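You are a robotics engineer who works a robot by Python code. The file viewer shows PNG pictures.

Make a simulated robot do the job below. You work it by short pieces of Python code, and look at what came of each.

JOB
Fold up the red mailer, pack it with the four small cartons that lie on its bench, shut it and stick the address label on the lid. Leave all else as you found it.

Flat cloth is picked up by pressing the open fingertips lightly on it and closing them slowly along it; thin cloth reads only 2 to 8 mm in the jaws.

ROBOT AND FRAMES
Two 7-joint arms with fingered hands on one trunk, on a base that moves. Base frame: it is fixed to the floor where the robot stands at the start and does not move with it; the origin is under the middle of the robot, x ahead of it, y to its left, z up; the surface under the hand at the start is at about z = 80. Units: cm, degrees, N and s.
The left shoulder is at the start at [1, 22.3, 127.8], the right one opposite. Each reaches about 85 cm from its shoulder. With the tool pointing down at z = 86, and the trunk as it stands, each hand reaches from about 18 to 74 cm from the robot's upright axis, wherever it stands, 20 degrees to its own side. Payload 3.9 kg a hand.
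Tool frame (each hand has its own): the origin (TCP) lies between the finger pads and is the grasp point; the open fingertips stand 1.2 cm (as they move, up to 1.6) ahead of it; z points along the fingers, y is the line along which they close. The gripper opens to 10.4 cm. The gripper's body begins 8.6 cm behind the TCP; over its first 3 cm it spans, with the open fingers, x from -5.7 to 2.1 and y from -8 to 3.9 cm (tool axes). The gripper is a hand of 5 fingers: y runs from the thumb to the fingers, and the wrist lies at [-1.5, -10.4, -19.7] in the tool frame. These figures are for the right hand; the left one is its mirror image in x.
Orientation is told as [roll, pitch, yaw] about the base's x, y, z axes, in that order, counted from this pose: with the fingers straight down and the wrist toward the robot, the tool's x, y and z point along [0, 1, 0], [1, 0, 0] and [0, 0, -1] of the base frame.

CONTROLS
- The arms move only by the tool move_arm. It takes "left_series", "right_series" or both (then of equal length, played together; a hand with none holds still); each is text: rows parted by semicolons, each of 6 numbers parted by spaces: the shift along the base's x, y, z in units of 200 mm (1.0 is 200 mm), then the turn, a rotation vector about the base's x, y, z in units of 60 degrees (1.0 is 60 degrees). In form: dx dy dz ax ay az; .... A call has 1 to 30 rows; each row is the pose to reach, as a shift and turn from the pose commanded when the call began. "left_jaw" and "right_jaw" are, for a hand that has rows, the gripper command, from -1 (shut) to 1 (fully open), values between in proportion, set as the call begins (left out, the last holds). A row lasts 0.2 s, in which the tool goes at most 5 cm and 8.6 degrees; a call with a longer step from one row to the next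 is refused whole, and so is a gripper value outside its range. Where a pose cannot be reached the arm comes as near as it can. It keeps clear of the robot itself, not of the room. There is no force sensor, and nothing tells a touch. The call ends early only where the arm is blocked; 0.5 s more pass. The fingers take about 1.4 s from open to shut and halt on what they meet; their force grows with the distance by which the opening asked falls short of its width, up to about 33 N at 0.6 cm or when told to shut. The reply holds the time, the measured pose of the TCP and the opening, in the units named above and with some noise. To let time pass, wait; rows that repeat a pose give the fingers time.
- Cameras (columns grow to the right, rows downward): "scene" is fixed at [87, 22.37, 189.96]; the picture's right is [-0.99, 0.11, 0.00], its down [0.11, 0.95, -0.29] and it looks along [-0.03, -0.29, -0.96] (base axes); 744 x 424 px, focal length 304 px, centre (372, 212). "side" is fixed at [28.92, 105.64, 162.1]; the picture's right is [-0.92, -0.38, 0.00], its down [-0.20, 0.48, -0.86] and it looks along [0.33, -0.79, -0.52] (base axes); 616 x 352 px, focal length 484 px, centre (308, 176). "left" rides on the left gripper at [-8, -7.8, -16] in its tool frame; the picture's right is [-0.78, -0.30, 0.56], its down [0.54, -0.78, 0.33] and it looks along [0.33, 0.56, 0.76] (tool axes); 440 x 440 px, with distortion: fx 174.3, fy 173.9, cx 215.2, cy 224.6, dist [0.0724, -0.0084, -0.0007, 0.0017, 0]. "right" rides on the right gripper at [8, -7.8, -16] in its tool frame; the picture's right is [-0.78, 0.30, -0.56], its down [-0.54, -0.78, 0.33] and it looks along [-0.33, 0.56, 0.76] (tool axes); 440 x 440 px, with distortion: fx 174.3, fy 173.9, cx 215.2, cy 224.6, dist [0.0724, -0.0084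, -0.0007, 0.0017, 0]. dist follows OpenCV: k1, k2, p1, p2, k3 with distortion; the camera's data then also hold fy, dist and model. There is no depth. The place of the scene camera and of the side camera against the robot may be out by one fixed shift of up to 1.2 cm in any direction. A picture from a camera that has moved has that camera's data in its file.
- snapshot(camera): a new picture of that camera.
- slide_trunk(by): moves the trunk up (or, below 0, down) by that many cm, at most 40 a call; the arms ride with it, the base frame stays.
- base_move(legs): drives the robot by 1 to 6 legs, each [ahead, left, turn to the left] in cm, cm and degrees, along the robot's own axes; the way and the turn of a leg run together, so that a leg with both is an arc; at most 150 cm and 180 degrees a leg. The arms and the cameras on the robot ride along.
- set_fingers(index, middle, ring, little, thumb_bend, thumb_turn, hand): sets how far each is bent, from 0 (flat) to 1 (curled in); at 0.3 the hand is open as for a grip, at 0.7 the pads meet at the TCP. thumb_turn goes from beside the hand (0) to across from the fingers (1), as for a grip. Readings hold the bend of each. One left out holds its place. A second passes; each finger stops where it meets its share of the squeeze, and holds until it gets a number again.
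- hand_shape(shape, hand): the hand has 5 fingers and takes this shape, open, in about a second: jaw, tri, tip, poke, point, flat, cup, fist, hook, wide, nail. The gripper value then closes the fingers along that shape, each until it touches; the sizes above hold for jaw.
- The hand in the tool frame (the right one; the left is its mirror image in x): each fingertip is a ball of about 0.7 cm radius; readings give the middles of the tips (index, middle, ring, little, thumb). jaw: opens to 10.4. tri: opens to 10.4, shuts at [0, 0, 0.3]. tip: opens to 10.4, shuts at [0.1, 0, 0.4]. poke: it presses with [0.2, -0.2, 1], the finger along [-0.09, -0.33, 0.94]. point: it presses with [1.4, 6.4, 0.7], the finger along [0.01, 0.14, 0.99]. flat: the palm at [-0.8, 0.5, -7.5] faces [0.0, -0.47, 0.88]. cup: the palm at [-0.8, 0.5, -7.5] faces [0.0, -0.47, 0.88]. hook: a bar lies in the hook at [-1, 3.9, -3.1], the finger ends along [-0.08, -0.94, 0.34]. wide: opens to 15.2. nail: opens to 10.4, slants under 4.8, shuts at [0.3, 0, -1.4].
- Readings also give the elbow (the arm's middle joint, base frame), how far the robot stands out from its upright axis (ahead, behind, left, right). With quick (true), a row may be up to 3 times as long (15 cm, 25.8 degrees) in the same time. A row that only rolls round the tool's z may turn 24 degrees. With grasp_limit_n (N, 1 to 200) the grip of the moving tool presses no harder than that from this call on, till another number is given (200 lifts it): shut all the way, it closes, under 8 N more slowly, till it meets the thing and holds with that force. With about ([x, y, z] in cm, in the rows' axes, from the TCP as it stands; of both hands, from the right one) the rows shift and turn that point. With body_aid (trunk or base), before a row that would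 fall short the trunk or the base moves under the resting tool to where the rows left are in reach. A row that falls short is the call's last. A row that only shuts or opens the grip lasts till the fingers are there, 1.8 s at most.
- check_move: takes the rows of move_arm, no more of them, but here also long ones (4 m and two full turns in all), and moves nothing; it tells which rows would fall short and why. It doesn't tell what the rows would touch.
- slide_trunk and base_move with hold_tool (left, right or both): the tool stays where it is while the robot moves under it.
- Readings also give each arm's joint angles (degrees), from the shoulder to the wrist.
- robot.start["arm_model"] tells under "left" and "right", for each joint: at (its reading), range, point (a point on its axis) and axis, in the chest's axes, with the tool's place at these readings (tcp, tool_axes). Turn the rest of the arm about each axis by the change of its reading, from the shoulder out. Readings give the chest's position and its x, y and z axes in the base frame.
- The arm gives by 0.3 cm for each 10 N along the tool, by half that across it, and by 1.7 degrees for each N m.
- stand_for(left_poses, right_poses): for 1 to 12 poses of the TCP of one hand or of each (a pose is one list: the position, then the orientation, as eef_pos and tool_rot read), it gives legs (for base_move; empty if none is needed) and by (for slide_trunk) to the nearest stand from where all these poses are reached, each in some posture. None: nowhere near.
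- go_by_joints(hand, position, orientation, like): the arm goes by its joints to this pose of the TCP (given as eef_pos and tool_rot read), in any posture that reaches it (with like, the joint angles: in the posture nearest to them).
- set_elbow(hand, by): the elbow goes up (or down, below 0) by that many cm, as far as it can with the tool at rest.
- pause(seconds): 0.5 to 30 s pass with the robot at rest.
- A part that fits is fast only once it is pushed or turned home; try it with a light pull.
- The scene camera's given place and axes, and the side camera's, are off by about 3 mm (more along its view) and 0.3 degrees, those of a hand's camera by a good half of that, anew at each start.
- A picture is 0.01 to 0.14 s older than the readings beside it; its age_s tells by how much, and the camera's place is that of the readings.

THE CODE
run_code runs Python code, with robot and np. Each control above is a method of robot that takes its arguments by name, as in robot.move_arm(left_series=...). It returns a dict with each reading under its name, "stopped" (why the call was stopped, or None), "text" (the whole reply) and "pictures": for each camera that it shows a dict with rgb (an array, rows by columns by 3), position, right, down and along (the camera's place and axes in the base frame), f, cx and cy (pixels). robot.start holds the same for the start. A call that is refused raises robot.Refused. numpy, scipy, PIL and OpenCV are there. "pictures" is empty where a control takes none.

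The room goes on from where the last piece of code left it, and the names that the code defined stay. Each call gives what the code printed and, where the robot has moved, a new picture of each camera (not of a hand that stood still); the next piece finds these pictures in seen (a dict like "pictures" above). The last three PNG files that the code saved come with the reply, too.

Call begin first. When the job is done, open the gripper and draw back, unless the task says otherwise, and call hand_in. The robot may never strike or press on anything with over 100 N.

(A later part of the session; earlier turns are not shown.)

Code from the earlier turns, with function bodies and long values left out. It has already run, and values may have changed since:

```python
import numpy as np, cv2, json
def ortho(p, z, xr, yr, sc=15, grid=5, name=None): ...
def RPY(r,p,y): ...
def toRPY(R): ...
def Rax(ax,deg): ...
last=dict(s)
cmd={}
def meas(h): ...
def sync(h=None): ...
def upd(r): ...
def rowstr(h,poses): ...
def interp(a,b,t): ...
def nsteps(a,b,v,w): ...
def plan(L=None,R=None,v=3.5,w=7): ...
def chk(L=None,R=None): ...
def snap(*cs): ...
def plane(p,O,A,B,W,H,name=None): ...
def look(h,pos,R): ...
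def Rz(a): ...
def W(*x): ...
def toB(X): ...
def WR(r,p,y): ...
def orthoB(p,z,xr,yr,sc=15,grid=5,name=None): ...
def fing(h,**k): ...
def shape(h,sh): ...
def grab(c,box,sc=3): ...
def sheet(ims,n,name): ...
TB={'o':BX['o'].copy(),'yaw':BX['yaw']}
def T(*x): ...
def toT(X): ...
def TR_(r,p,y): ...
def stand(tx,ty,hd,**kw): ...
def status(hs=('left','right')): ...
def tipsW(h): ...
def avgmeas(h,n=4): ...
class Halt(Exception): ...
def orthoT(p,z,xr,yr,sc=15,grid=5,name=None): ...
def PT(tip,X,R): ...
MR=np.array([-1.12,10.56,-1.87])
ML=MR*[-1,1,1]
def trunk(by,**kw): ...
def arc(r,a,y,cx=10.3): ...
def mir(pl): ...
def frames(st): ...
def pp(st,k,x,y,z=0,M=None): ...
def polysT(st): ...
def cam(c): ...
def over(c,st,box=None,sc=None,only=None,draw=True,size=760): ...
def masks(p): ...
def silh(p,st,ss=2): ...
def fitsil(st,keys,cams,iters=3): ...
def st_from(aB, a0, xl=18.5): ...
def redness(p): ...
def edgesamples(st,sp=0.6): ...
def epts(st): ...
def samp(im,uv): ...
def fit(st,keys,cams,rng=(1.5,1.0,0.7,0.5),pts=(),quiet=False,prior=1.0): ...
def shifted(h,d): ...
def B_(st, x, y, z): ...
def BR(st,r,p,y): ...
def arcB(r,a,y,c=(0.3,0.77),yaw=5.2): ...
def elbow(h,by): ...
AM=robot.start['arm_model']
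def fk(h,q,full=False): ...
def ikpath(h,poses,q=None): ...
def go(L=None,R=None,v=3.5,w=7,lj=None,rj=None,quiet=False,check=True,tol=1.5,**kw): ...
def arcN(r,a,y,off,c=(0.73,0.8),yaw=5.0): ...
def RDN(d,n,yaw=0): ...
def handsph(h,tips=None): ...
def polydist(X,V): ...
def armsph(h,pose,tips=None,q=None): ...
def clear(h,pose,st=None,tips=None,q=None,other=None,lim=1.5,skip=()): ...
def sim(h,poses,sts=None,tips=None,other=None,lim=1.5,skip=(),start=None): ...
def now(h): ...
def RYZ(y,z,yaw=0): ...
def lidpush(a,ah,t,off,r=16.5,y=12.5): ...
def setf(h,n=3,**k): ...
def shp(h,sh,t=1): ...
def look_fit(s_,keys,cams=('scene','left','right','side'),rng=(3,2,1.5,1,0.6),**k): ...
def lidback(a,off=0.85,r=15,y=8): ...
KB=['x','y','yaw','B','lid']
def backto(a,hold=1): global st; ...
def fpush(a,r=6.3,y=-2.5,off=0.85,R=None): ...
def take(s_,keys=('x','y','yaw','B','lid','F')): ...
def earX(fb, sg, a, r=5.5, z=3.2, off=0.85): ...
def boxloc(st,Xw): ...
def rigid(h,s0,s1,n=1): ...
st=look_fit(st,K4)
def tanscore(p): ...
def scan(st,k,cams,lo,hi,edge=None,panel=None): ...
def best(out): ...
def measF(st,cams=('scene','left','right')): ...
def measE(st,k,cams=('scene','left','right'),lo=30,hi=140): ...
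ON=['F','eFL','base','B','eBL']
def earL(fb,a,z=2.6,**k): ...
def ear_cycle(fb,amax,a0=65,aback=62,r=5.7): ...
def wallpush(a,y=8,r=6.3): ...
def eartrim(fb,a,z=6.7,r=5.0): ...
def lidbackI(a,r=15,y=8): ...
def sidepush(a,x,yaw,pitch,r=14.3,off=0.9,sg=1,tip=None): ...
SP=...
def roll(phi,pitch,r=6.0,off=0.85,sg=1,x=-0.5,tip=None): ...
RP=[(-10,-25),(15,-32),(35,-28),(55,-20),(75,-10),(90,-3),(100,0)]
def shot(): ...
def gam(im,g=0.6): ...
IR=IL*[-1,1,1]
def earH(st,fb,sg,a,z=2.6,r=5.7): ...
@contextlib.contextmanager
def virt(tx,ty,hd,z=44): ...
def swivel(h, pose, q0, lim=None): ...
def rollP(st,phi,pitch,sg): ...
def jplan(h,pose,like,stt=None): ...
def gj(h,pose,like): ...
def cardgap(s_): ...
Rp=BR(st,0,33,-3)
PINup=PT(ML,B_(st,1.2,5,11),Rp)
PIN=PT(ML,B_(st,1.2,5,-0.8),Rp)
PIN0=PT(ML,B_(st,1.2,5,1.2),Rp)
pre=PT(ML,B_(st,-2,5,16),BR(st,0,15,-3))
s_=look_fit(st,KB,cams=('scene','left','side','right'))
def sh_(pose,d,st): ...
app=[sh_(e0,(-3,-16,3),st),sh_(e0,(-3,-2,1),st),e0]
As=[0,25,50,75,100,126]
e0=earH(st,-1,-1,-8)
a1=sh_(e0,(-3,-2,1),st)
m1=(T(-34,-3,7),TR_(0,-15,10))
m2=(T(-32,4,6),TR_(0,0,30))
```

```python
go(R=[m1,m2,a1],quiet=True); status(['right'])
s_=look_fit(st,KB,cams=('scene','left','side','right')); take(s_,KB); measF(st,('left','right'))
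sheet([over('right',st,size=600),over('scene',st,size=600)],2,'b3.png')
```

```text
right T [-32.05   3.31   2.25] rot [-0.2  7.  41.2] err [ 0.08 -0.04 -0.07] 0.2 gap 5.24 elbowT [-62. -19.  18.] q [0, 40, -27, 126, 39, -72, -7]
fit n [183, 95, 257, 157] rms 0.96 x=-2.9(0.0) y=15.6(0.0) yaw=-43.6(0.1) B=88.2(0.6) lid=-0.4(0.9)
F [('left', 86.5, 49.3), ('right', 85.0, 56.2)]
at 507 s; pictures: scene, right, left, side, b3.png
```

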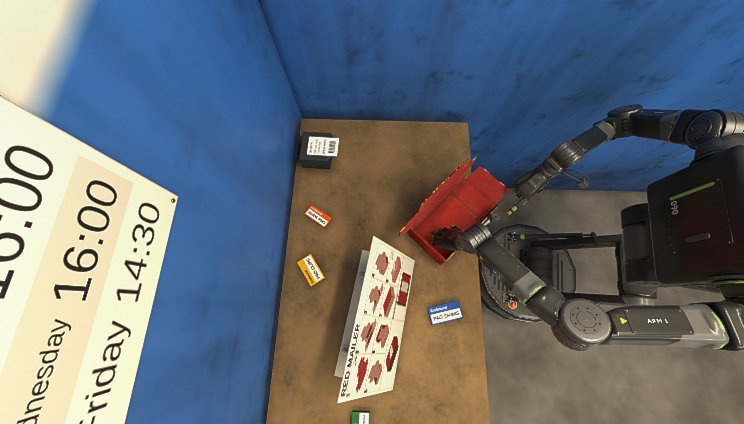

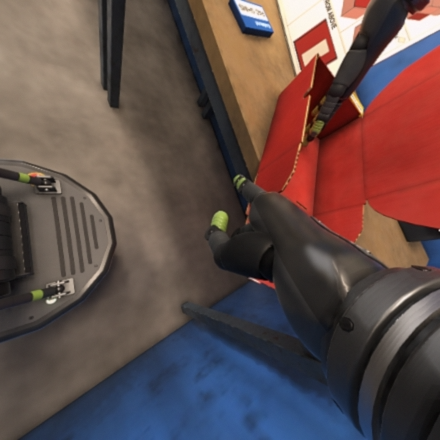

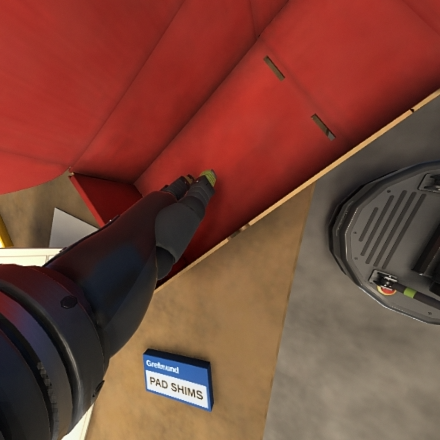

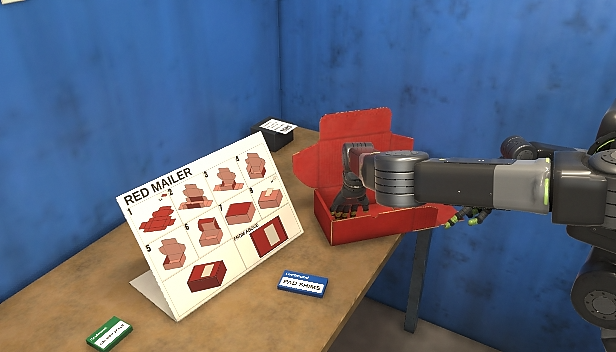

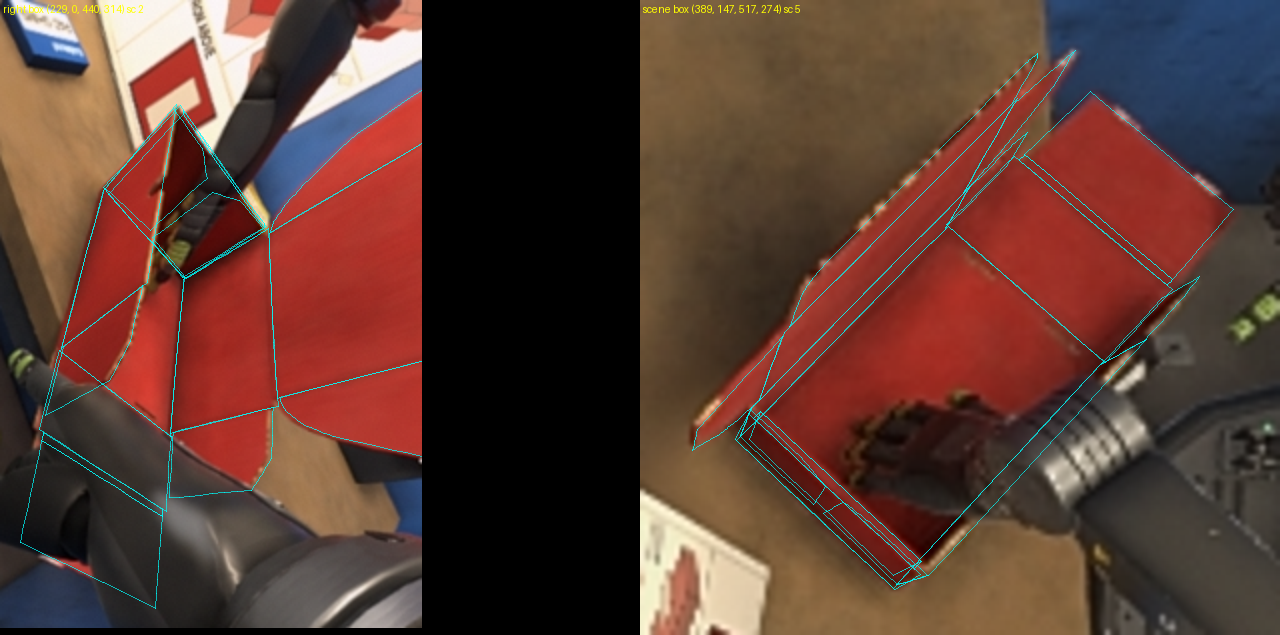

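```python
ONR=['F','eFR','base','B','eBR']
def ear_cycleR(fb,amax,a0=65,aback=62,r=5.7,name='b4.png'):
    k='eFR' if fb<0 else 'eBR'; cams=('scene','left','right')
    go(R=[earH(st,fb,-1,a,r=r) for a in np.linspace(a0,amax,int((amax-a0)/13)+2)],v=0.9,quiet=True); upd(robot.pause(seconds=1.0))
    take(look_fit(dict(st,**{k:amax-5}),KB),KB); measF(st,('left','right')); s_=dict(st); measE(s_,k,cams,amax-30,amax+10)
    i1=over('left',s_,size=500,only=ONR); i2=over('scene',s_,size=500,only=ONR)
    go(R=[earH(st,fb,-1,a,r=r) for a in np.linspace(amax,aback,6)[1:]],v=1.2,quiet=True)
    take(look_fit(dict(st,**{k:90}),KB),KB); measF(st,('left','right')); measE(st,k,cams,60,125)
    sheet([i1,i2,over('right',st,size=500,only=ONR),over('left',st,size=500,only=ONR),over('scene',st,size=500,only=ONR)],3,name); status()
go(R=earH(st,-1,-1,-8),v=1.5,quiet=True)
ear_cycleR(-1,128,a0=0)
```

```text
fit n [174, 69, 148, 262] rms 1.02 x=-2.9(0.0) y=15.6(0.0) yaw=-43.5(0.1) B=86.9(0.6) lid=1.6(0.8)
F [('left', 87.0, 51.2), ('right', 87.0, 67.0)]
eFR [('scene', 123.0, 34.1), ('left', 126.0, 66.0), ('right', 126.5, 41.6)]
fit n [174, 73, 168, 262] rms 0.89 x=-2.9(0.0) y=15.7(0.0) yaw=-43.6(0.1) B=87.2(0.5) lid=1.1(0.8)
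F [('left', 87.5, 52.8), ('right', 87.0, 64.2)]
eFR [('scene', 94.0, 24.8), ('left', 95.0, 62.7), ('right', 95.0, 32.6)]
left T [-6.15 25.02  4.15] rot [  0.2  29.1 -46.7] err [ 0.79 -0.6   0.77] 3.9 gap 0.0 elbowT [-23.  47.  38.] q [79, 14, -105, 59, 88, -61, 8]
right T [-21.99  -0.68   1.35] rot [-0.1  6.9 41.7] err [ 0.14 -0.12  0.03] 0.2 gap 5.07 elbowT [-55. -18.  18.] q [15, 35, -28, 105, 48, -72, -19]
at 518 s; pictures: scene, right, side, b4.png
```

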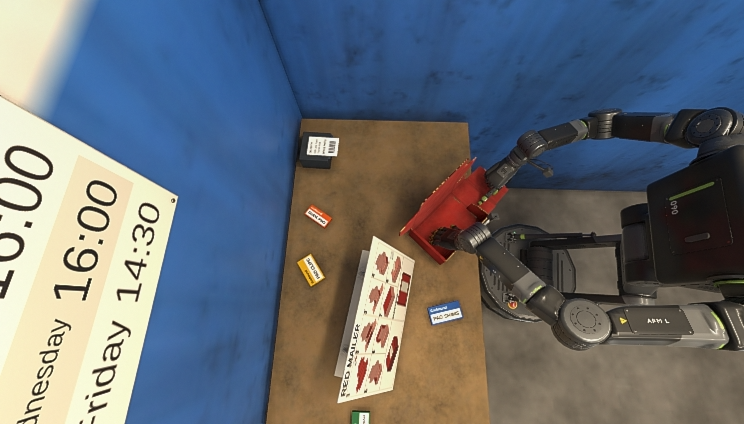

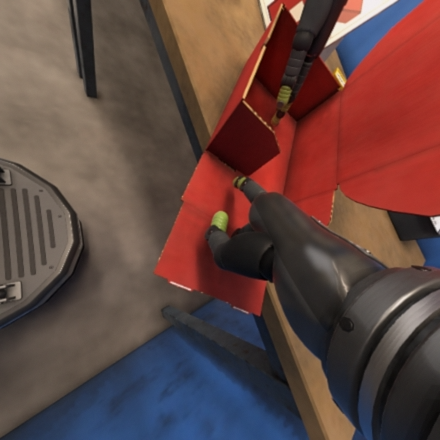

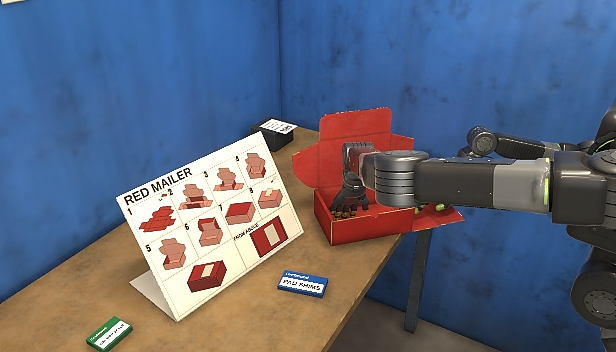

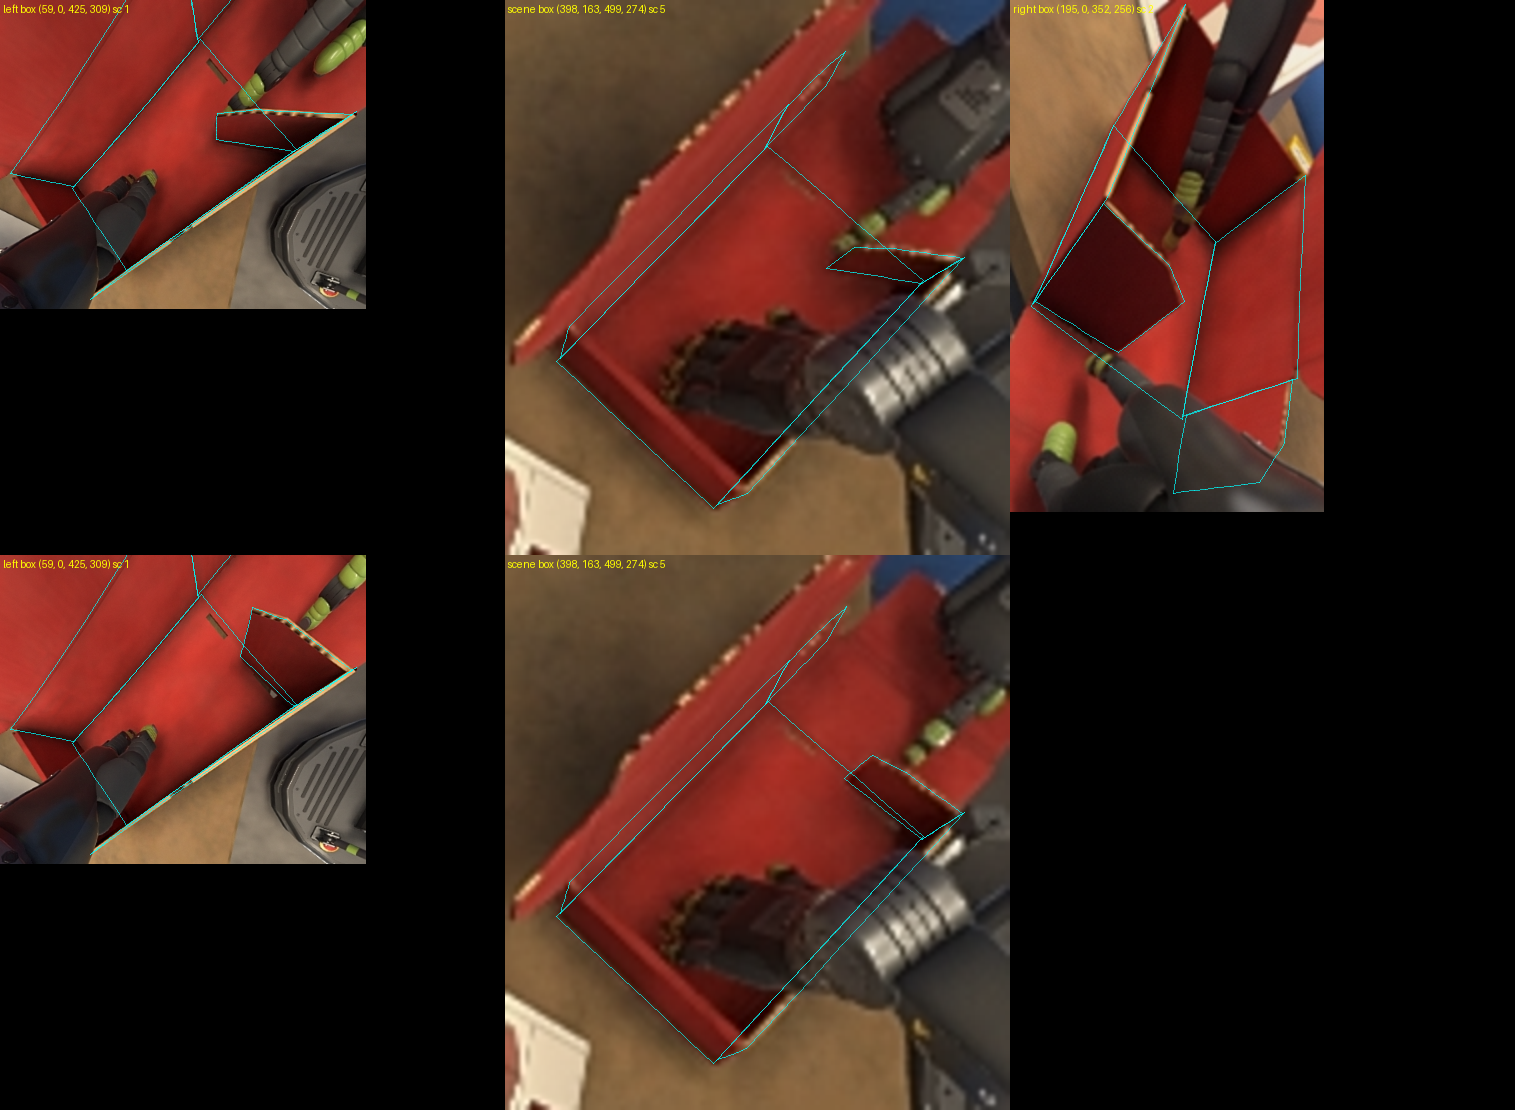

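```python
Rb=earH(st,1,-1,-8)[1]
w=[PT(IR,B_(st,-2,-21,3.5),cmd['right'][1]),PT(IR,B_(st,4,-21.5,3.2),Rb),PT(IR,B_(st,10.5,-21.5,3.0),Rb),earH(st,1,-1,-12)]
As=[0,25,50,75,100,124]
sim('right',w+[earH(st,1,-1,a) for a in As],[st]*4+[dict(st,eBR=a) for a in As],other=now('left'))
chk(R=w+[earH(st,1,-1,a) for a in As])
```

```text
0 q [9, 44, -21, 109, 56, -69, -23] e0.00 el [-59. -21.  21.] 
1 q [20, 43, -23, 92, 66, -71, -41] e0.00 el [-55. -22.  22.] 
2 q [30, 40, -24, 75, 69, -73, -52] e0.00 el [-50. -21.  23.] 
3 q [34, 35, -27, 72, 65, -72, -49] e0.00 el [-48. -19.  22.] eBR:idxT 1.2,idx2 1.2
4 q [31, 36, -27, 76, 65, -72, -47] e0.00 el [-49. -19.  22.] eBR:idxT -0.0,idx2 0.0,idx1 1.1
5 q [28, 37, -27, 82, 63, -72, -43] e0.00 el [-50. -19.  21.] eBR:idxT 0.0,idx2 0.5
6 q [27, 36, -28, 86, 61, -71, -39] e0.00 el [-51. -19.  21.] eBR:idxT 0.1,idx2 0.8
7 q [27, 34, -30, 88, 58, -72, -35] e0.00 el [-50. -18.  20.] eBR:idxT 0.1,idx2 1.0
8 q [29, 31, -31, 86, 56, -72, -34] e0.00 el [-49. -16.  20.] eBR:idxT 0.1,idx2 1.0
9 q [32, 28, -33, 82, 55, -72, -34] e0.00 el [-47. -15.  20.] eBR:idxT 0.1,idx2 0.9
every row is in reach
right fingertips at the last pose, as now bent (base frame): [[52.0, -10.6, 82.5], [46.0, -18.7, 87.1], [46.8, -20.0, 87.5], [47.6, -20.9, 87.9], [46.8, -14.4, 83.5]]
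at 518 s; pictures: scene, side
```

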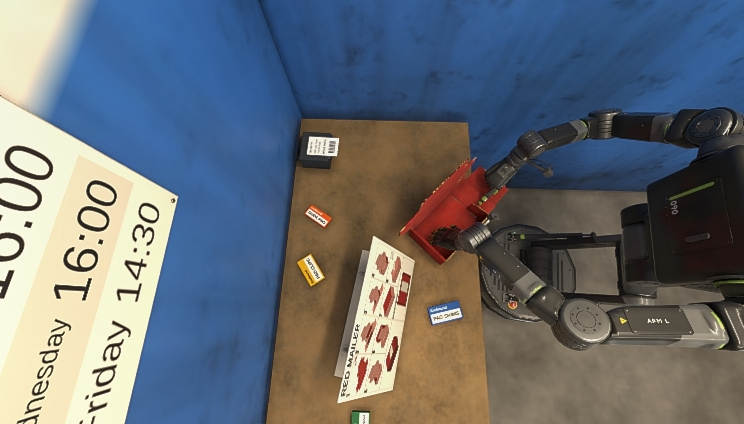

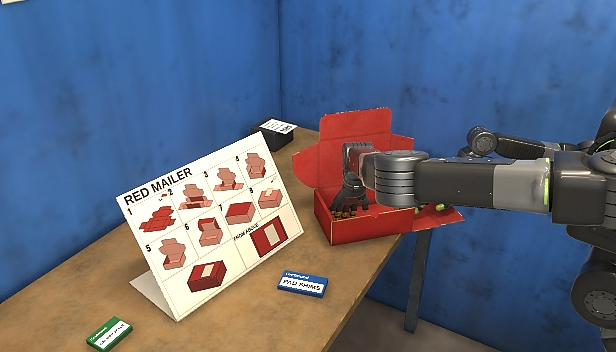

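```python
go(R=w,v=2.5,quiet=True); status(['right'])
ear_cycleR(1,125,a0=0,name='b5.png')
```

```text
right T [-13.06 -11.64   1.31] rot [-0.1  7.  48.5] err [ 0.13 -0.04 -0.01] 0.1 gap 5.07 elbowT [-48. -19.  22.] q [33, 35, -27, 73, 65, -72, -49]
fit n [173, 122, 92, 265] rms 0.79 x=-2.8(0.0) y=15.6(0.0) yaw=-43.9(0.1) B=89.4(0.5) lid=-1.5(0.7)
F [('left', 86.0, 50.2), ('right', 86.5, 35.1)]
eBR [('scene', 126.0, 39.9), ('left', 128.0, 47.0), ('right', 128.0, 36.1)]
fit n [169, 73, 101, 251] rms 0.80 x=-2.7(0.0) y=15.5(0.0) yaw=-43.8(0.1) B=89.2(0.4) lid=-1.0(0.6)
F [('left', 85.5, 49.8), ('right', 85.0, 24.3)]
eBR [('scene', 89.0, 28.2), ('left', 90.0, 21.7), ('right', 94.0, 40.3)]
left T [-6.15 25.02  4.18] rot [  0.3  29.1 -46.6] err [ 0.79 -0.6   0.8 ] 3.9 gap 0.0 elbowT [-23.  47.  37.] q [79, 14, -105, 59, 88, -61, 8]
right T [-16.73  -5.7    1.28] rot [-0.2  6.8 48.1] err [ 0.03 -0.17 -0.04] 0.3 gap 5.1 elbowT [-51. -18.  20.] q [26, 36, -29, 88, 59, -71, -36]
at 531 s; pictures: scene, right, side, b5.png
```

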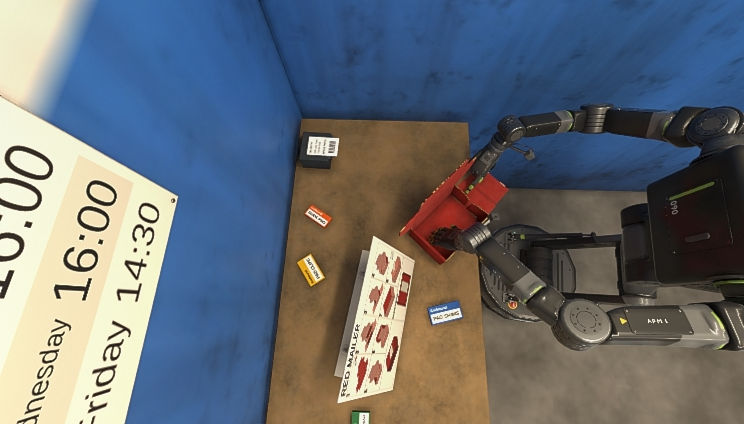

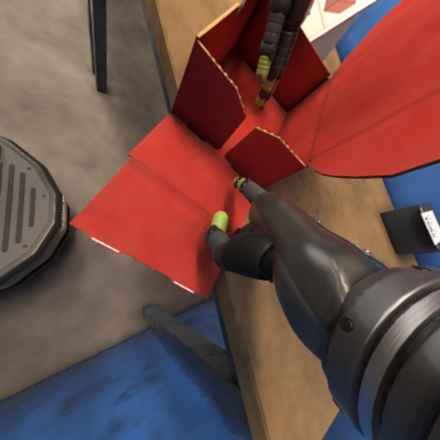

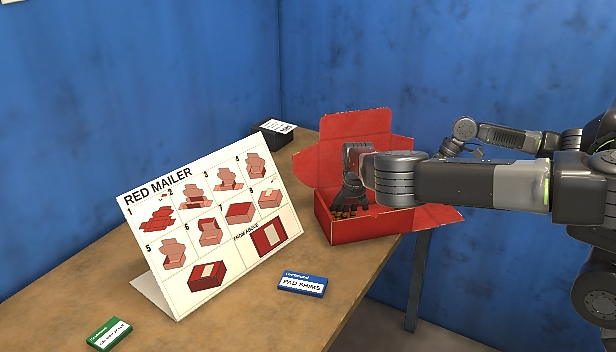

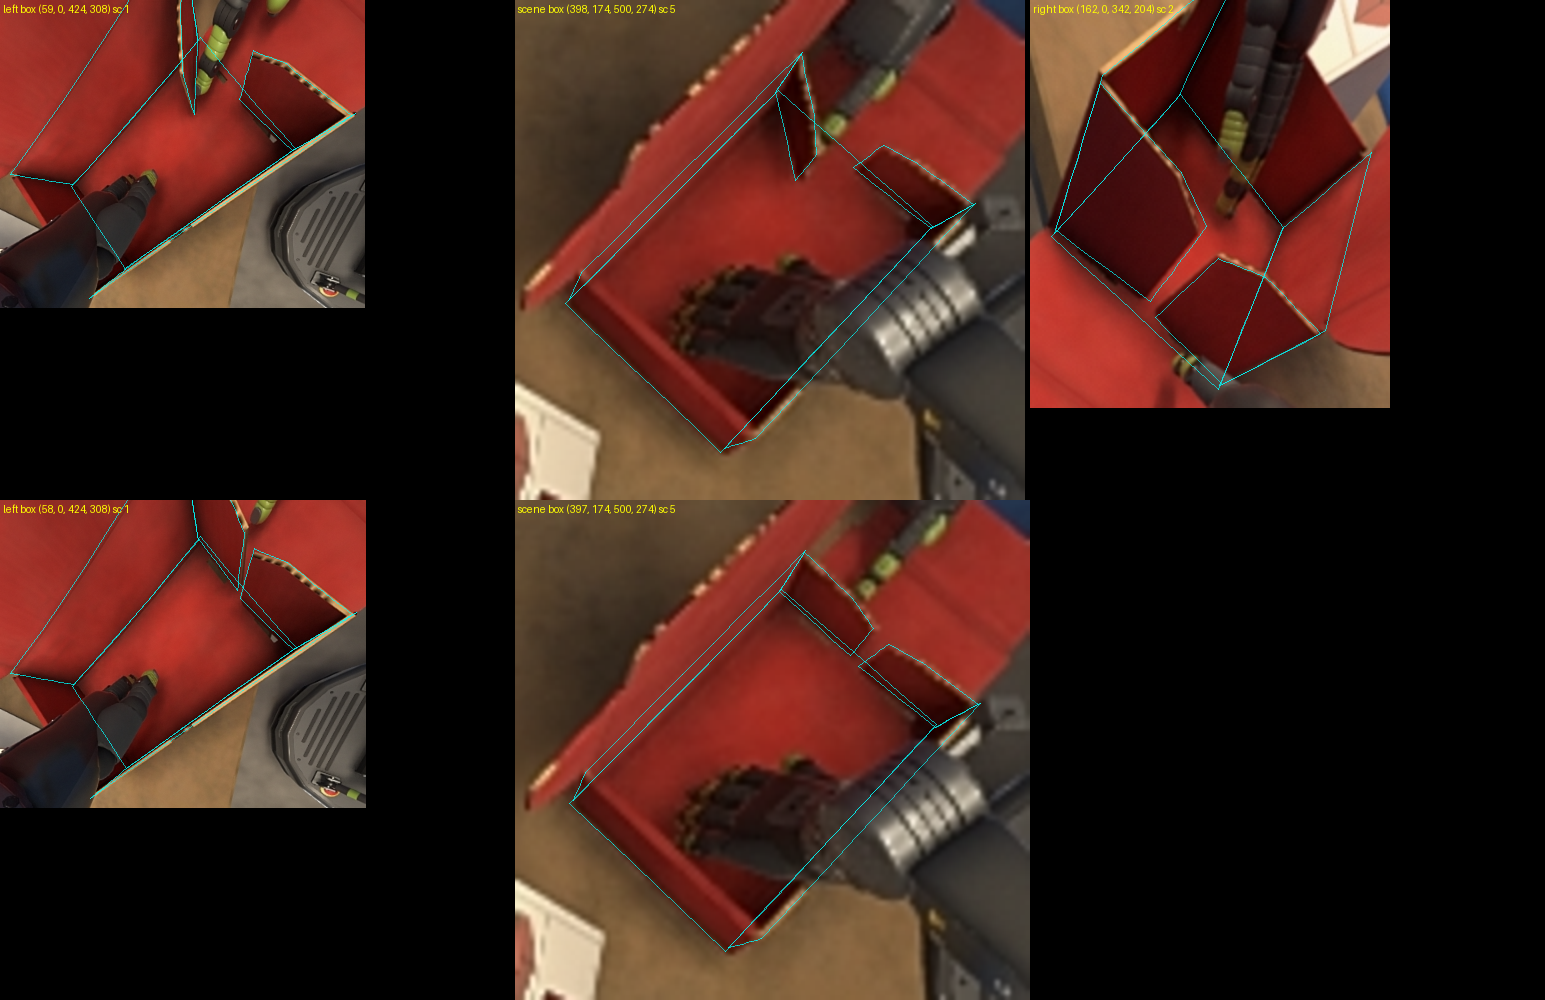

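```python
st['eBR']=93
print([ (boxloc(dict(x=-7.8,y=1.6,yaw=4.0),p[0]).round(1),toRPY(Rz(-TB['yaw']-4)@p[1]).round(0)) if isinstance(p,tuple) and len(p)==2 else p for p in SP])
print(RP if not isinstance(RP[0][0],np.ndarray) else [(boxloc(dict(x=-7.8,y=1.6,yaw=4.0),p[0]).round(1),toRPY(Rz(-TB['yaw']-4)@p[1]).round(0)) for p in RP])
b1=PT(IR,B_(st,2,-21,4),BR(st,0,3,85)); b2=PT(IR,B_(st,0,-29,5),BR(st,0,-10,65)); b3=PT(IR,B_(st,-2,-34,4),BR(st,0,-20,55))
sim('right',[b1,b2,b3],st,other=now('left'))
chk(R=[b1,b2,b3])
```

```text
[(-3, -6.1, 35, -32), (0, -6.1, 35, -32), (8, -6.0, 35, -32), (16, -5, 42, -32), (26, -3.5, 55, -30), (38, -2, 70, -28), (52, -1, 82, -24), (66, -0.5, 88, -20), (80, -0.5, 90, -15), (90, -0.5, 90, -12)]
[(-10, -25), (15, -32), (35, -28), (55, -20), (75, -10), (90, -3), (100, 0)]
0 q [12, 45, -20, 101, 62, -65, -30] e0.00 el [-58. -22.  21.] 
1 q [-25, 47, 0, 117, 53, -38, -15] e0.00 el [-73. -21.  23.] 
2 q [-42, 39, 5, 117, 51, -16, -20] e0.00 el [-80. -17.  24.] 
every row is in reach
right fingertips at the last pose, as now bent (base frame): [[29.9, -22.6, 84.0], [19.2, -25.5, 83.5], [18.9, -27.0, 83.8], [18.8, -28.2, 84.1], [23.6, -22.4, 81.9]]
at 531 s; pictures: scene, side
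```

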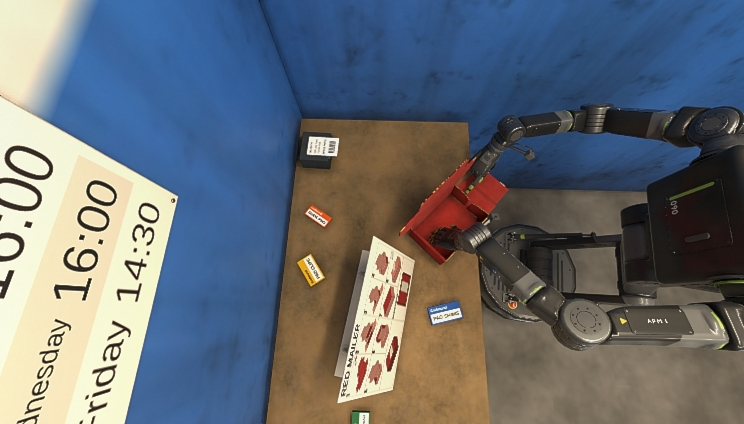

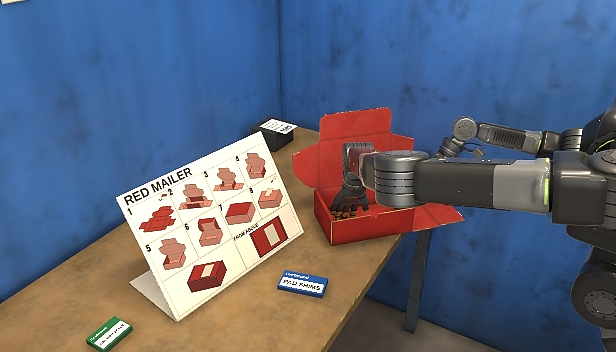

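```python
go(R=[b1,b2,b3],v=2.5,quiet=True); shp('right','flat'); status(['right'])
SPR=[(-8,-2,60,-32),(0,-2,60,-32),(8,-2,62,-32),(16,-2,65,-32),(26,-1.5,70,-30),(38,-1,76,-28),(52,-1,82,-24),(66,-0.5,88,-20),(80,-0.5,90,-15),(90,-0.5,90,-12),(98,-0.5,90,-10)]
u0=PT(MR,B_(st,-2,-33,-2.5),BR(st,0,-32,60))
P_=[u0]+[sidepush(*s,sg=-1) for s in SPR]
sim('right',P_,[st]+[dict(st,sR=max(0,s[0])) for s in SPR],other=now('left'))
chk(R=P_)
```

```text
right flat [0.0, 0.0, 0.0, 0.0, 0.71, 0.0] [[1.15, 9.74, -2.51], [-1.04, 10.56, -1.93], [-3.32, 9.73, -2.41], [-5.49, 7.61, -3.63], [4.11, 5.59, -4.72]]
right T [-35.48 -10.39  -1.61] rot [ -0.2 -20.2  11.3] err [0.08 0.07 0.03] 0.3 gap 0.01 elbowT [-80. -16.  23.] q [-42, 37, 6, 117, 53, -17, -23]
0 q [-21, 54, -38, 93, 56, 27, -17] e0.00 el [-71. -23.  25.] 
1 q [-17, 43, -34, 93, 58, 16, -27] e0.00 el [-70. -19.  20.] 
2 q [-21, 44, -29, 98, 60, 12, -30] e0.00 el [-72. -19.  21.] iR:mid2 -0.2,idxT -0.1,midT -0.0
3 q [-22, 47, -28, 102, 61, 10, -29] e0.00 el [-72. -20.  22.] iR:idxT -0.1,midT -0.0,mid2 0.1
4 q [-20, 51, -29, 105, 62, 10, -27] e0.00 el [-71. -22.  24.] iR:idxT -0.1,midT -0.0,mid2 0.2
5 q [-16, 59, -32, 108, 63, 6, -22] e0.00 el [-69. -25.  27.] wall:fore 2.6 | iR:midT 0.0,idxT 0.0,mid2 0.4
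6 q [1, 69, -48, 110, 61, 6, -12] e0.00 el [-64. -28.  31.] wall:fore -0.5 | iR:midT 0.0,idxT 0.2,mid2 0.7
7 q [35, 75, -79, 113, 59, 3, -2] e0.00 el [-60. -30.  36.] wall:fore -2.2,upper 3.1 | iR:midT 0.0,idxT 0.4,mid2 0.9
8 q [86, 69, -129, 111, 50, 6, 18] e0.00 el [-53. -30.  42.] wall:fore -2.0,upper 3.2 | iR:midT 0.0,idxT 0.8,ringT 0.9
9 q [100, 61, -139, 112, 50, 2, 27] e0.00 el [-48. -29.  45.] wall:fore -0.5 | iR:midT 0.1,idxT 0.9,ringT 0.9
10 q [103, 55, -139, 111, 53, -2, 29] e0.00 el [-46. -27.  47.] wall:fore 0.9 | iR:midT 0.1,ringT 1.0,idxT 1.0
11 q [104, 51, -139, 110, 56, -4, 31] e0.00 el [-44. -26.  48.] wall:fore 2.3 | iR:midT 0.1,ringT 1.0,idxT 1.0
every row is in reach
right fingertips at the last pose, as now bent (base frame): [[46.8, -8.2, 94.9], [49.0, -9.4, 94.5], [49.7, -11.7, 94.8], [49.2, -14.9, 95.6], [41.5, -8.7, 96.4]]
at 539 s; pictures: scene, right, side
```

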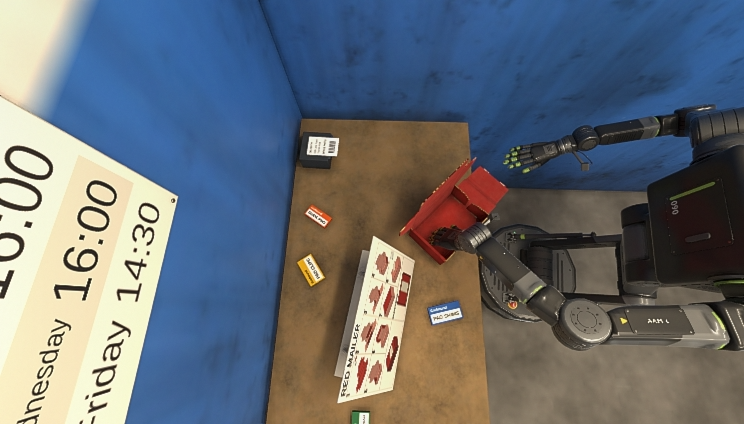

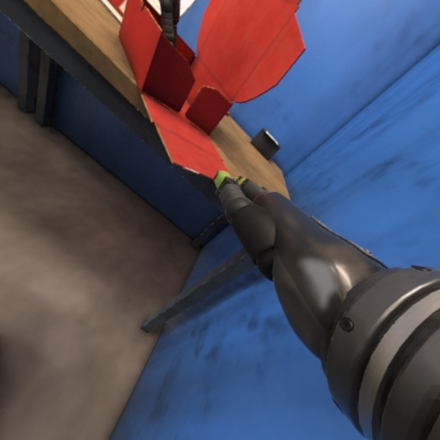

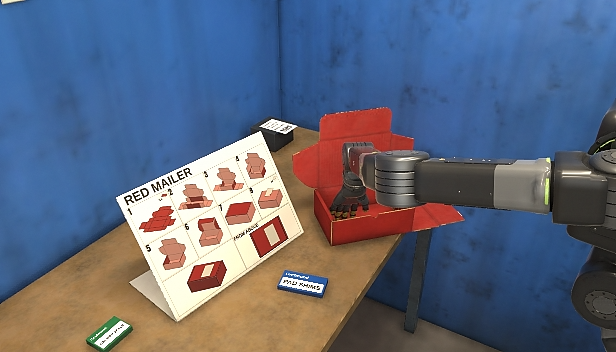

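```python
print(np.array(AM['right']['range']).tolist())
q=np.array(last['right_joint angles'])
allP=P_+[rollP(st,f,p,-1) for f,p in RP]
for i,p in enumerate(allP):
    o=swivel('right',p,q)
    if not o: print(i,'none'); continue
    b=max(o,key=lambda x:x[1][1]); 
    c=min(o,key=lambda x:abs(x[1][1]+16)+0.02*np.abs(x[0]-q).sum()); q=c[0]
    print(i,'best elbow',b[1].round(0),b[0].round().astype(int).tolist(),'| chosen',c[1].round(0),c[0].round().astype(int).tolist(),'wrist',c[2].round(0))
```

```text
[[-66.0, 170.0], [-23.0, 147.0], [-147.0, 147.0], [2.0, 144.0], [-164.0, 164.0], [-115.0, 115.0], [-172.0, 172.0]]
0 best elbow [-69.   8.  13.] [-17, -12, 45, 93, -102, 67, 79] | chosen [-77. -16.  21.] [-32, 37, -11, 93, -8, 18, 32] wrist [-53. -15.   2.]
1 best elbow [-65.  12.  13.] [-12, -20, 43, 93, -110, 64, 78] | chosen [-73. -16.  18.] [-22, 36, -23, 93, 21, 10, 3] wrist [-48. -10.   1.]
2 best elbow [-67.  12.  13.] [-15, -19, 40, 98, -110, 63, 83] | chosen [-74. -16.  19.] [-25, 37, -19, 98, 17, 7, 7] wrist [-48. -10.   3.]
3 best elbow [-67.  12.  13.] [-14, -19, 41, 102, -112, 67, 86] | chosen [-74. -18.  20.] [-25, 40, -19, 102, 14, 6, 13] wrist [-48. -11.   5.]
4 best elbow [-64.  12.  13.] [-11, -21, 45, 105, -116, 75, 88] | chosen [-75. -16.  20.] [-28, 37, -11, 105, -63, 10, 87] wrist [-47. -12.   7.]
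5 best elbow [-62.  11.  13.] [-6, -20, 47, 108, -122, 84, 92] | chosen [-74. -16.  19.] [-27, 35, -3, 108, -89, 22, 112] wrist [-45. -14.  11.]
6 best elbow [-57.  11.  13.] [4, -21, 52, 110, -130, 97, 93] | chosen [-72. -16.  19.] [-22, 36, 1, 110, -95, 34, 120] wrist [-42. -16.  14.]
7 best elbow [-54.  10.  13.] [10, -19, 49, 113, -138, 105, 97] | chosen [-69. -16.  18.] [-15, 35, 2, 113, -103, 48, 129] wrist [-39. -16.  19.]
8 best elbow [-49.   9.  15.] [18, -19, 46, 111, -146, 112, 98] | chosen [-64. -16.  16.] [-4, 32, 2, 111, -107, 63, 133] wrist [-34. -16.  22.]
9 best elbow [-48.   8.  15.] [19, -17, 36, 112, -151, 112, 105] | chosen [-59. -15.  16.] [5, 29, -2, 112, -115, 72, 140] wrist [-31. -13.  26.]
10 best elbow [-47.   9.  15.] [21, -19, 32, 111, -156, 111, 108] | chosen [-56. -16.  17.] [12, 31, -9, 111, -118, 72, 147] wrist [-28. -11.  28.]
11 best elbow [-47.  10.  16.] [23, -20, 30, 110, -161, 110, 109] | chosen [-54. -17.  18.] [17, 33, -16, 110, -120, 71, 152] wrist [-27.  -9.  28.]
12 best elbow [-48.  10.  15.] [21, -19, 34, 110, -144, 106, 109] | chosen [-57. -17.  18.] [11, 34, -13, 110, -108, 56, 143] wrist [-29. -11.  26.]
13 best elbow [-48.  10.  15.] [19, -20, 33, 105, -138, 99, 107] | chosen [-56. -17.  17.] [12, 33, -16, 105, -103, 48, 136] wrist [-27. -10.  23.]
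14 best elbow [-48.  10.  15.] [20, -19, 27, 104, -142, 96, 111] | chosen [-54. -15.  16.] [16, 28, -17, 104, -111, 53, 142] wrist [-26.  -8.  24.]
15 best elbow [-47.  10.  16.] [22, -20, 23, 102, -152, 96, 114] | chosen [-51. -16.  18.] [23, 30, -26, 102, -118, 57, 152] wrist [-23.  -6.  26.]
16 best elbow [-46.   9.  16.] [24, -18, 15, 99, -160, 97, 121] | chosen [-47. -16.  20.] [33, 29, -35, 99, -123, 63, 161] wrist [-20.  -3.  28.]
17 best elbow [-45.   6.  16.] [26, -12, 6, 95, -161, 96, 129] | chosen [-44. -16.  22.] [39, 29, -42, 95, -124, 67, 166] wrist [-19.  -1.  29.]
18 best elbow [-45.   5.  16.] [26, -10, 2, 93, -160, 96, 132] | chosen [-43. -16.  23.] [43, 30, -48, 93, -123, 66, 168] wrist [-18.  -0.  29.]
at 539 s; pictures: none, as the robot has not moved
```

```python
elbow('right',-4)
go(R=u0,v=2.5)
elbow('right',-4)
P_=[sidepush(*s,sg=-1) for s in SPR]
sim('right',P_+[rollP(st,f,p,-1) for f,p in RP],None,other=now('left'))
```

```text
elbow None []
right T [-35.46 -10.36  -1.58] rot [ -0.2 -20.2  11.3] err [0.09 0.1  0.06] 0.3 gap 0.01 elbowT [-80. -10.  20.] q [-39, 23, 14, 117, 63, -30, -43]
  elbow y -10.8 pred -11.6;right T [-34.82  -8.25  -9.69] rot [  0.  -32.2  16.4] err [ 0.15 -0.13 -0.01] 0.3 gap 0.01 elbowT [-77.  -4.  16.] q [-31, 14, 13, 92, 110, -35, -105]
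elbow None []
right T [-35.    -8.21  -9.65] rot [ -0.2 -32.   16.3] err [-0.03 -0.09  0.03] 0.2 gap 0.01 elbowT [-73.   4.  13.] q [-24, -3, 32, 93, 89, -55, -100]
0 q [-21, -8, 26, 94, 81, -49, -97] e0.00 el [-71.   7.  13.] 
1 q [-22, -8, 26, 98, 78, -49, -92] e0.00 el [-72.   7.  13.] 
2 q [-23, -6, 25, 102, 77, -52, -88] e0.00 el [-72.   6.  13.] 
3 q [-23, -4, 25, 105, 76, -54, -84] e0.00 el [-72.   4.  13.] 
4 q [-20, 1, 24, 108, 72, -59, -76] e0.00 el [-71.   2.  13.] 
5 q [-16, 7, 22, 110, 70, -66, -69] e0.00 el [-69.  -2.  12.] 
6 q [-10, 12, 19, 113, 67, -72, -60] e0.00 el [-66.  -5.  12.] 
7 q [-1, 16, 13, 111, 65, -79, -54] e0.00 el [-62.  -8.  13.] 
8 q [6, 17, 7, 112, 59, -84, -46] e0.00 el [-58.  -9.  13.] 
9 q [11, 17, 2, 111, 54, -86, -41] e0.00 el [-55.  -9.  13.] 
10 q [14, 16, -1, 110, 51, -87, -38] e0.00 el [-53.  -8.  14.] 
11 q [10, 13, 6, 110, 61, -78, -47] e0.00 el [-55.  -7.  13.] 
12 q [9, 9, 5, 105, 64, -72, -53] e0.00 el [-55.  -5.  12.] 
13 q [13, 8, 2, 104, 58, -73, -49] e0.00 el [-53.  -4.  13.] 
14 q [18, 8, -4, 102, 50, -77, -42] e0.00 el [-51.  -4.  14.] 
15 q [23, 7, -9, 99, 42, -83, -36] e0.00 el [-48.  -4.  15.] 
16 q [27, 7, -13, 95, 37, -87, -33] e0.00 el [-46.  -4.  16.] other:idxT 2.8,midT 3.5,idx2 3.9
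17 q [28, 7, -15, 93, 36, -88, -32] e0.00 el [-45.  -4.  16.] other:idxT 2.1,midT 2.8,idx2 3.2
at 543 s; pictures: scene, right, side
```

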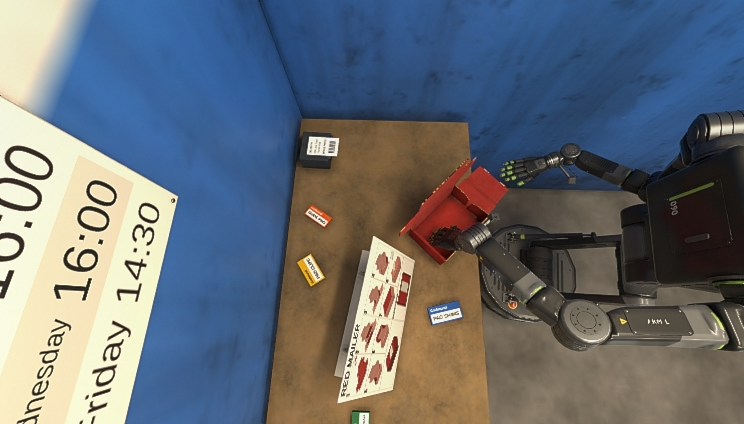

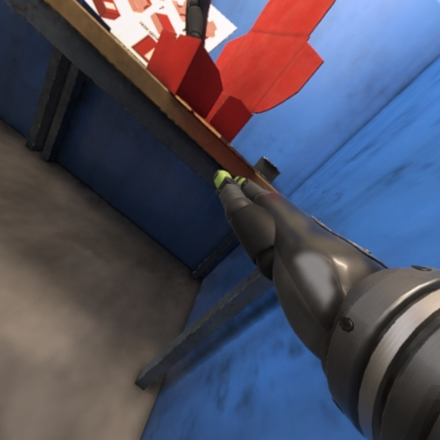

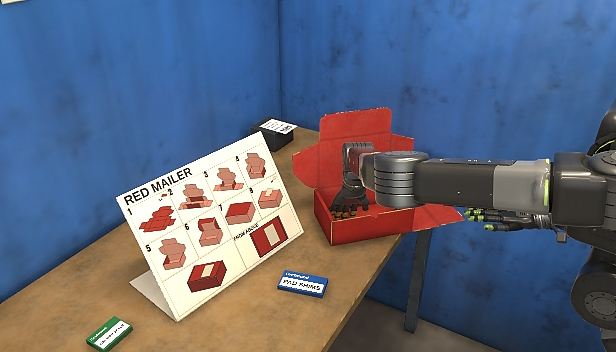

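```python
for ph in (0,30,60,90,120,150): print(ph,clear('left',meas('left'),dict(st,sR=90,pR=ph/2,iR=ph/2),None,last['left_joint angles'],lim=3,skip=('base','F','eFL','eBL','sL','pL','iL')))
chk(R=P_)
go(R=P_[:2],v=1.5,quiet=True); go(R=P_[2:6],v=1.2,w=4)
s_=look_fit(dict(st,sR=38),KB+['sR','pR','iR'])
sheet([over('right',s_,size=500),over('left',s_,size=500),over('scene',s_,size=500)],3,'b6.png')
```

```text
0 table:midT 0.0,ringT 0.8,idxT 1.0
30 table:midT 0.0,ringT 0.8,idxT 1.0
60 table:midT 0.0,ringT 0.8,idxT 1.0
90 table:midT 0.0,ringT 0.8,idxT 1.0
120 table:midT 0.0,ringT 0.8,idxT 1.0
150 table:midT 0.0,ringT 0.8,idxT 1.0
every row is in reach
right fingertips at the last pose, as now bent (base frame): [[46.8, -8.2, 94.9], [49.0, -9.4, 94.5], [49.7, -11.7, 94.8], [49.2, -14.9, 95.6], [41.5, -8.7, 96.4]]
right T [-27.59  -4.68   1.58] rot [ -0.2 -28.1  32.3] err [ 0.06 -0.13 -0.06] 0.2 gap 0.01 elbowT [-72. -13.  17.] q [-22, 29, 6, 110, 82, -41, -61]
fit n [163, 67, 162, 246] rms 1.09 x=-2.8(0.0) y=15.6(0.0) yaw=-43.5(0.2) B=87.8(0.6) lid=0.6(0.9) sR=35.4(1.8) pR=2.6(18.8) iR=11.7(18.4)
at 548 s; pictures: scene, right, side, b6.png
```

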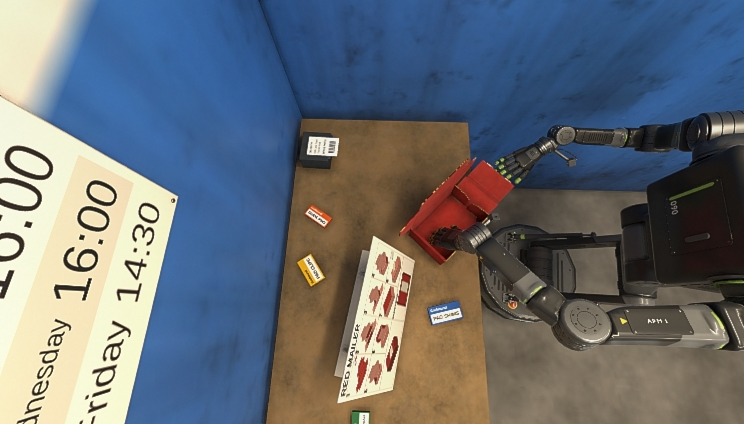

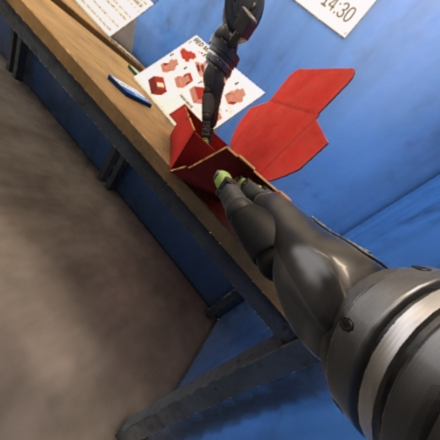

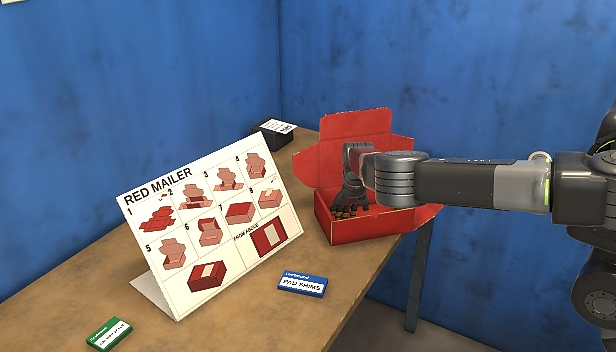

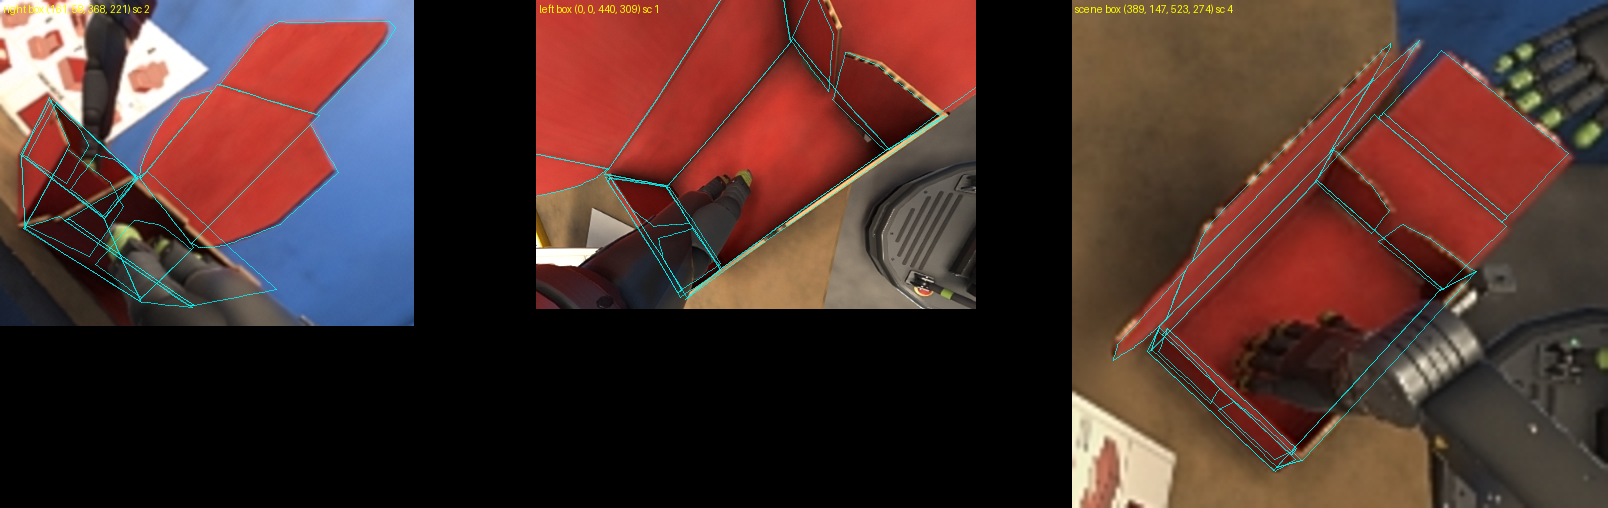

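```python
go(R=P_[6:9],v=1.2,w=4)
s_=look_fit(dict(st,sR=75,pR=5,iR=5),KB+['sR','iR'])
sheet([over('right',s_,size=500),over('side',s_,size=500),over('scene',s_,size=500)],3,'b7.png')
```

```text
elbow y -19.0 pred -18.9;right T [-21.16  -1.52   9.62] rot [ -0.1 -15.1  46.2] err [ 0.07 -0.04  0.08] 0.2 gap 0.01 elbowT [-59. -19.  18.] q [6, 38, -10, 112, 69, -63, -35]
fit n [185, 70, 212, 226] rms 0.88 x=-2.7(0.0) y=15.5(0.0) yaw=-44.8(0.1) B=91.4(0.5) lid=-3.8(0.7) sR=72.1(1.8) iR=16.0(3.5)
at 551 s; pictures: scene, right, side, b7.png
```

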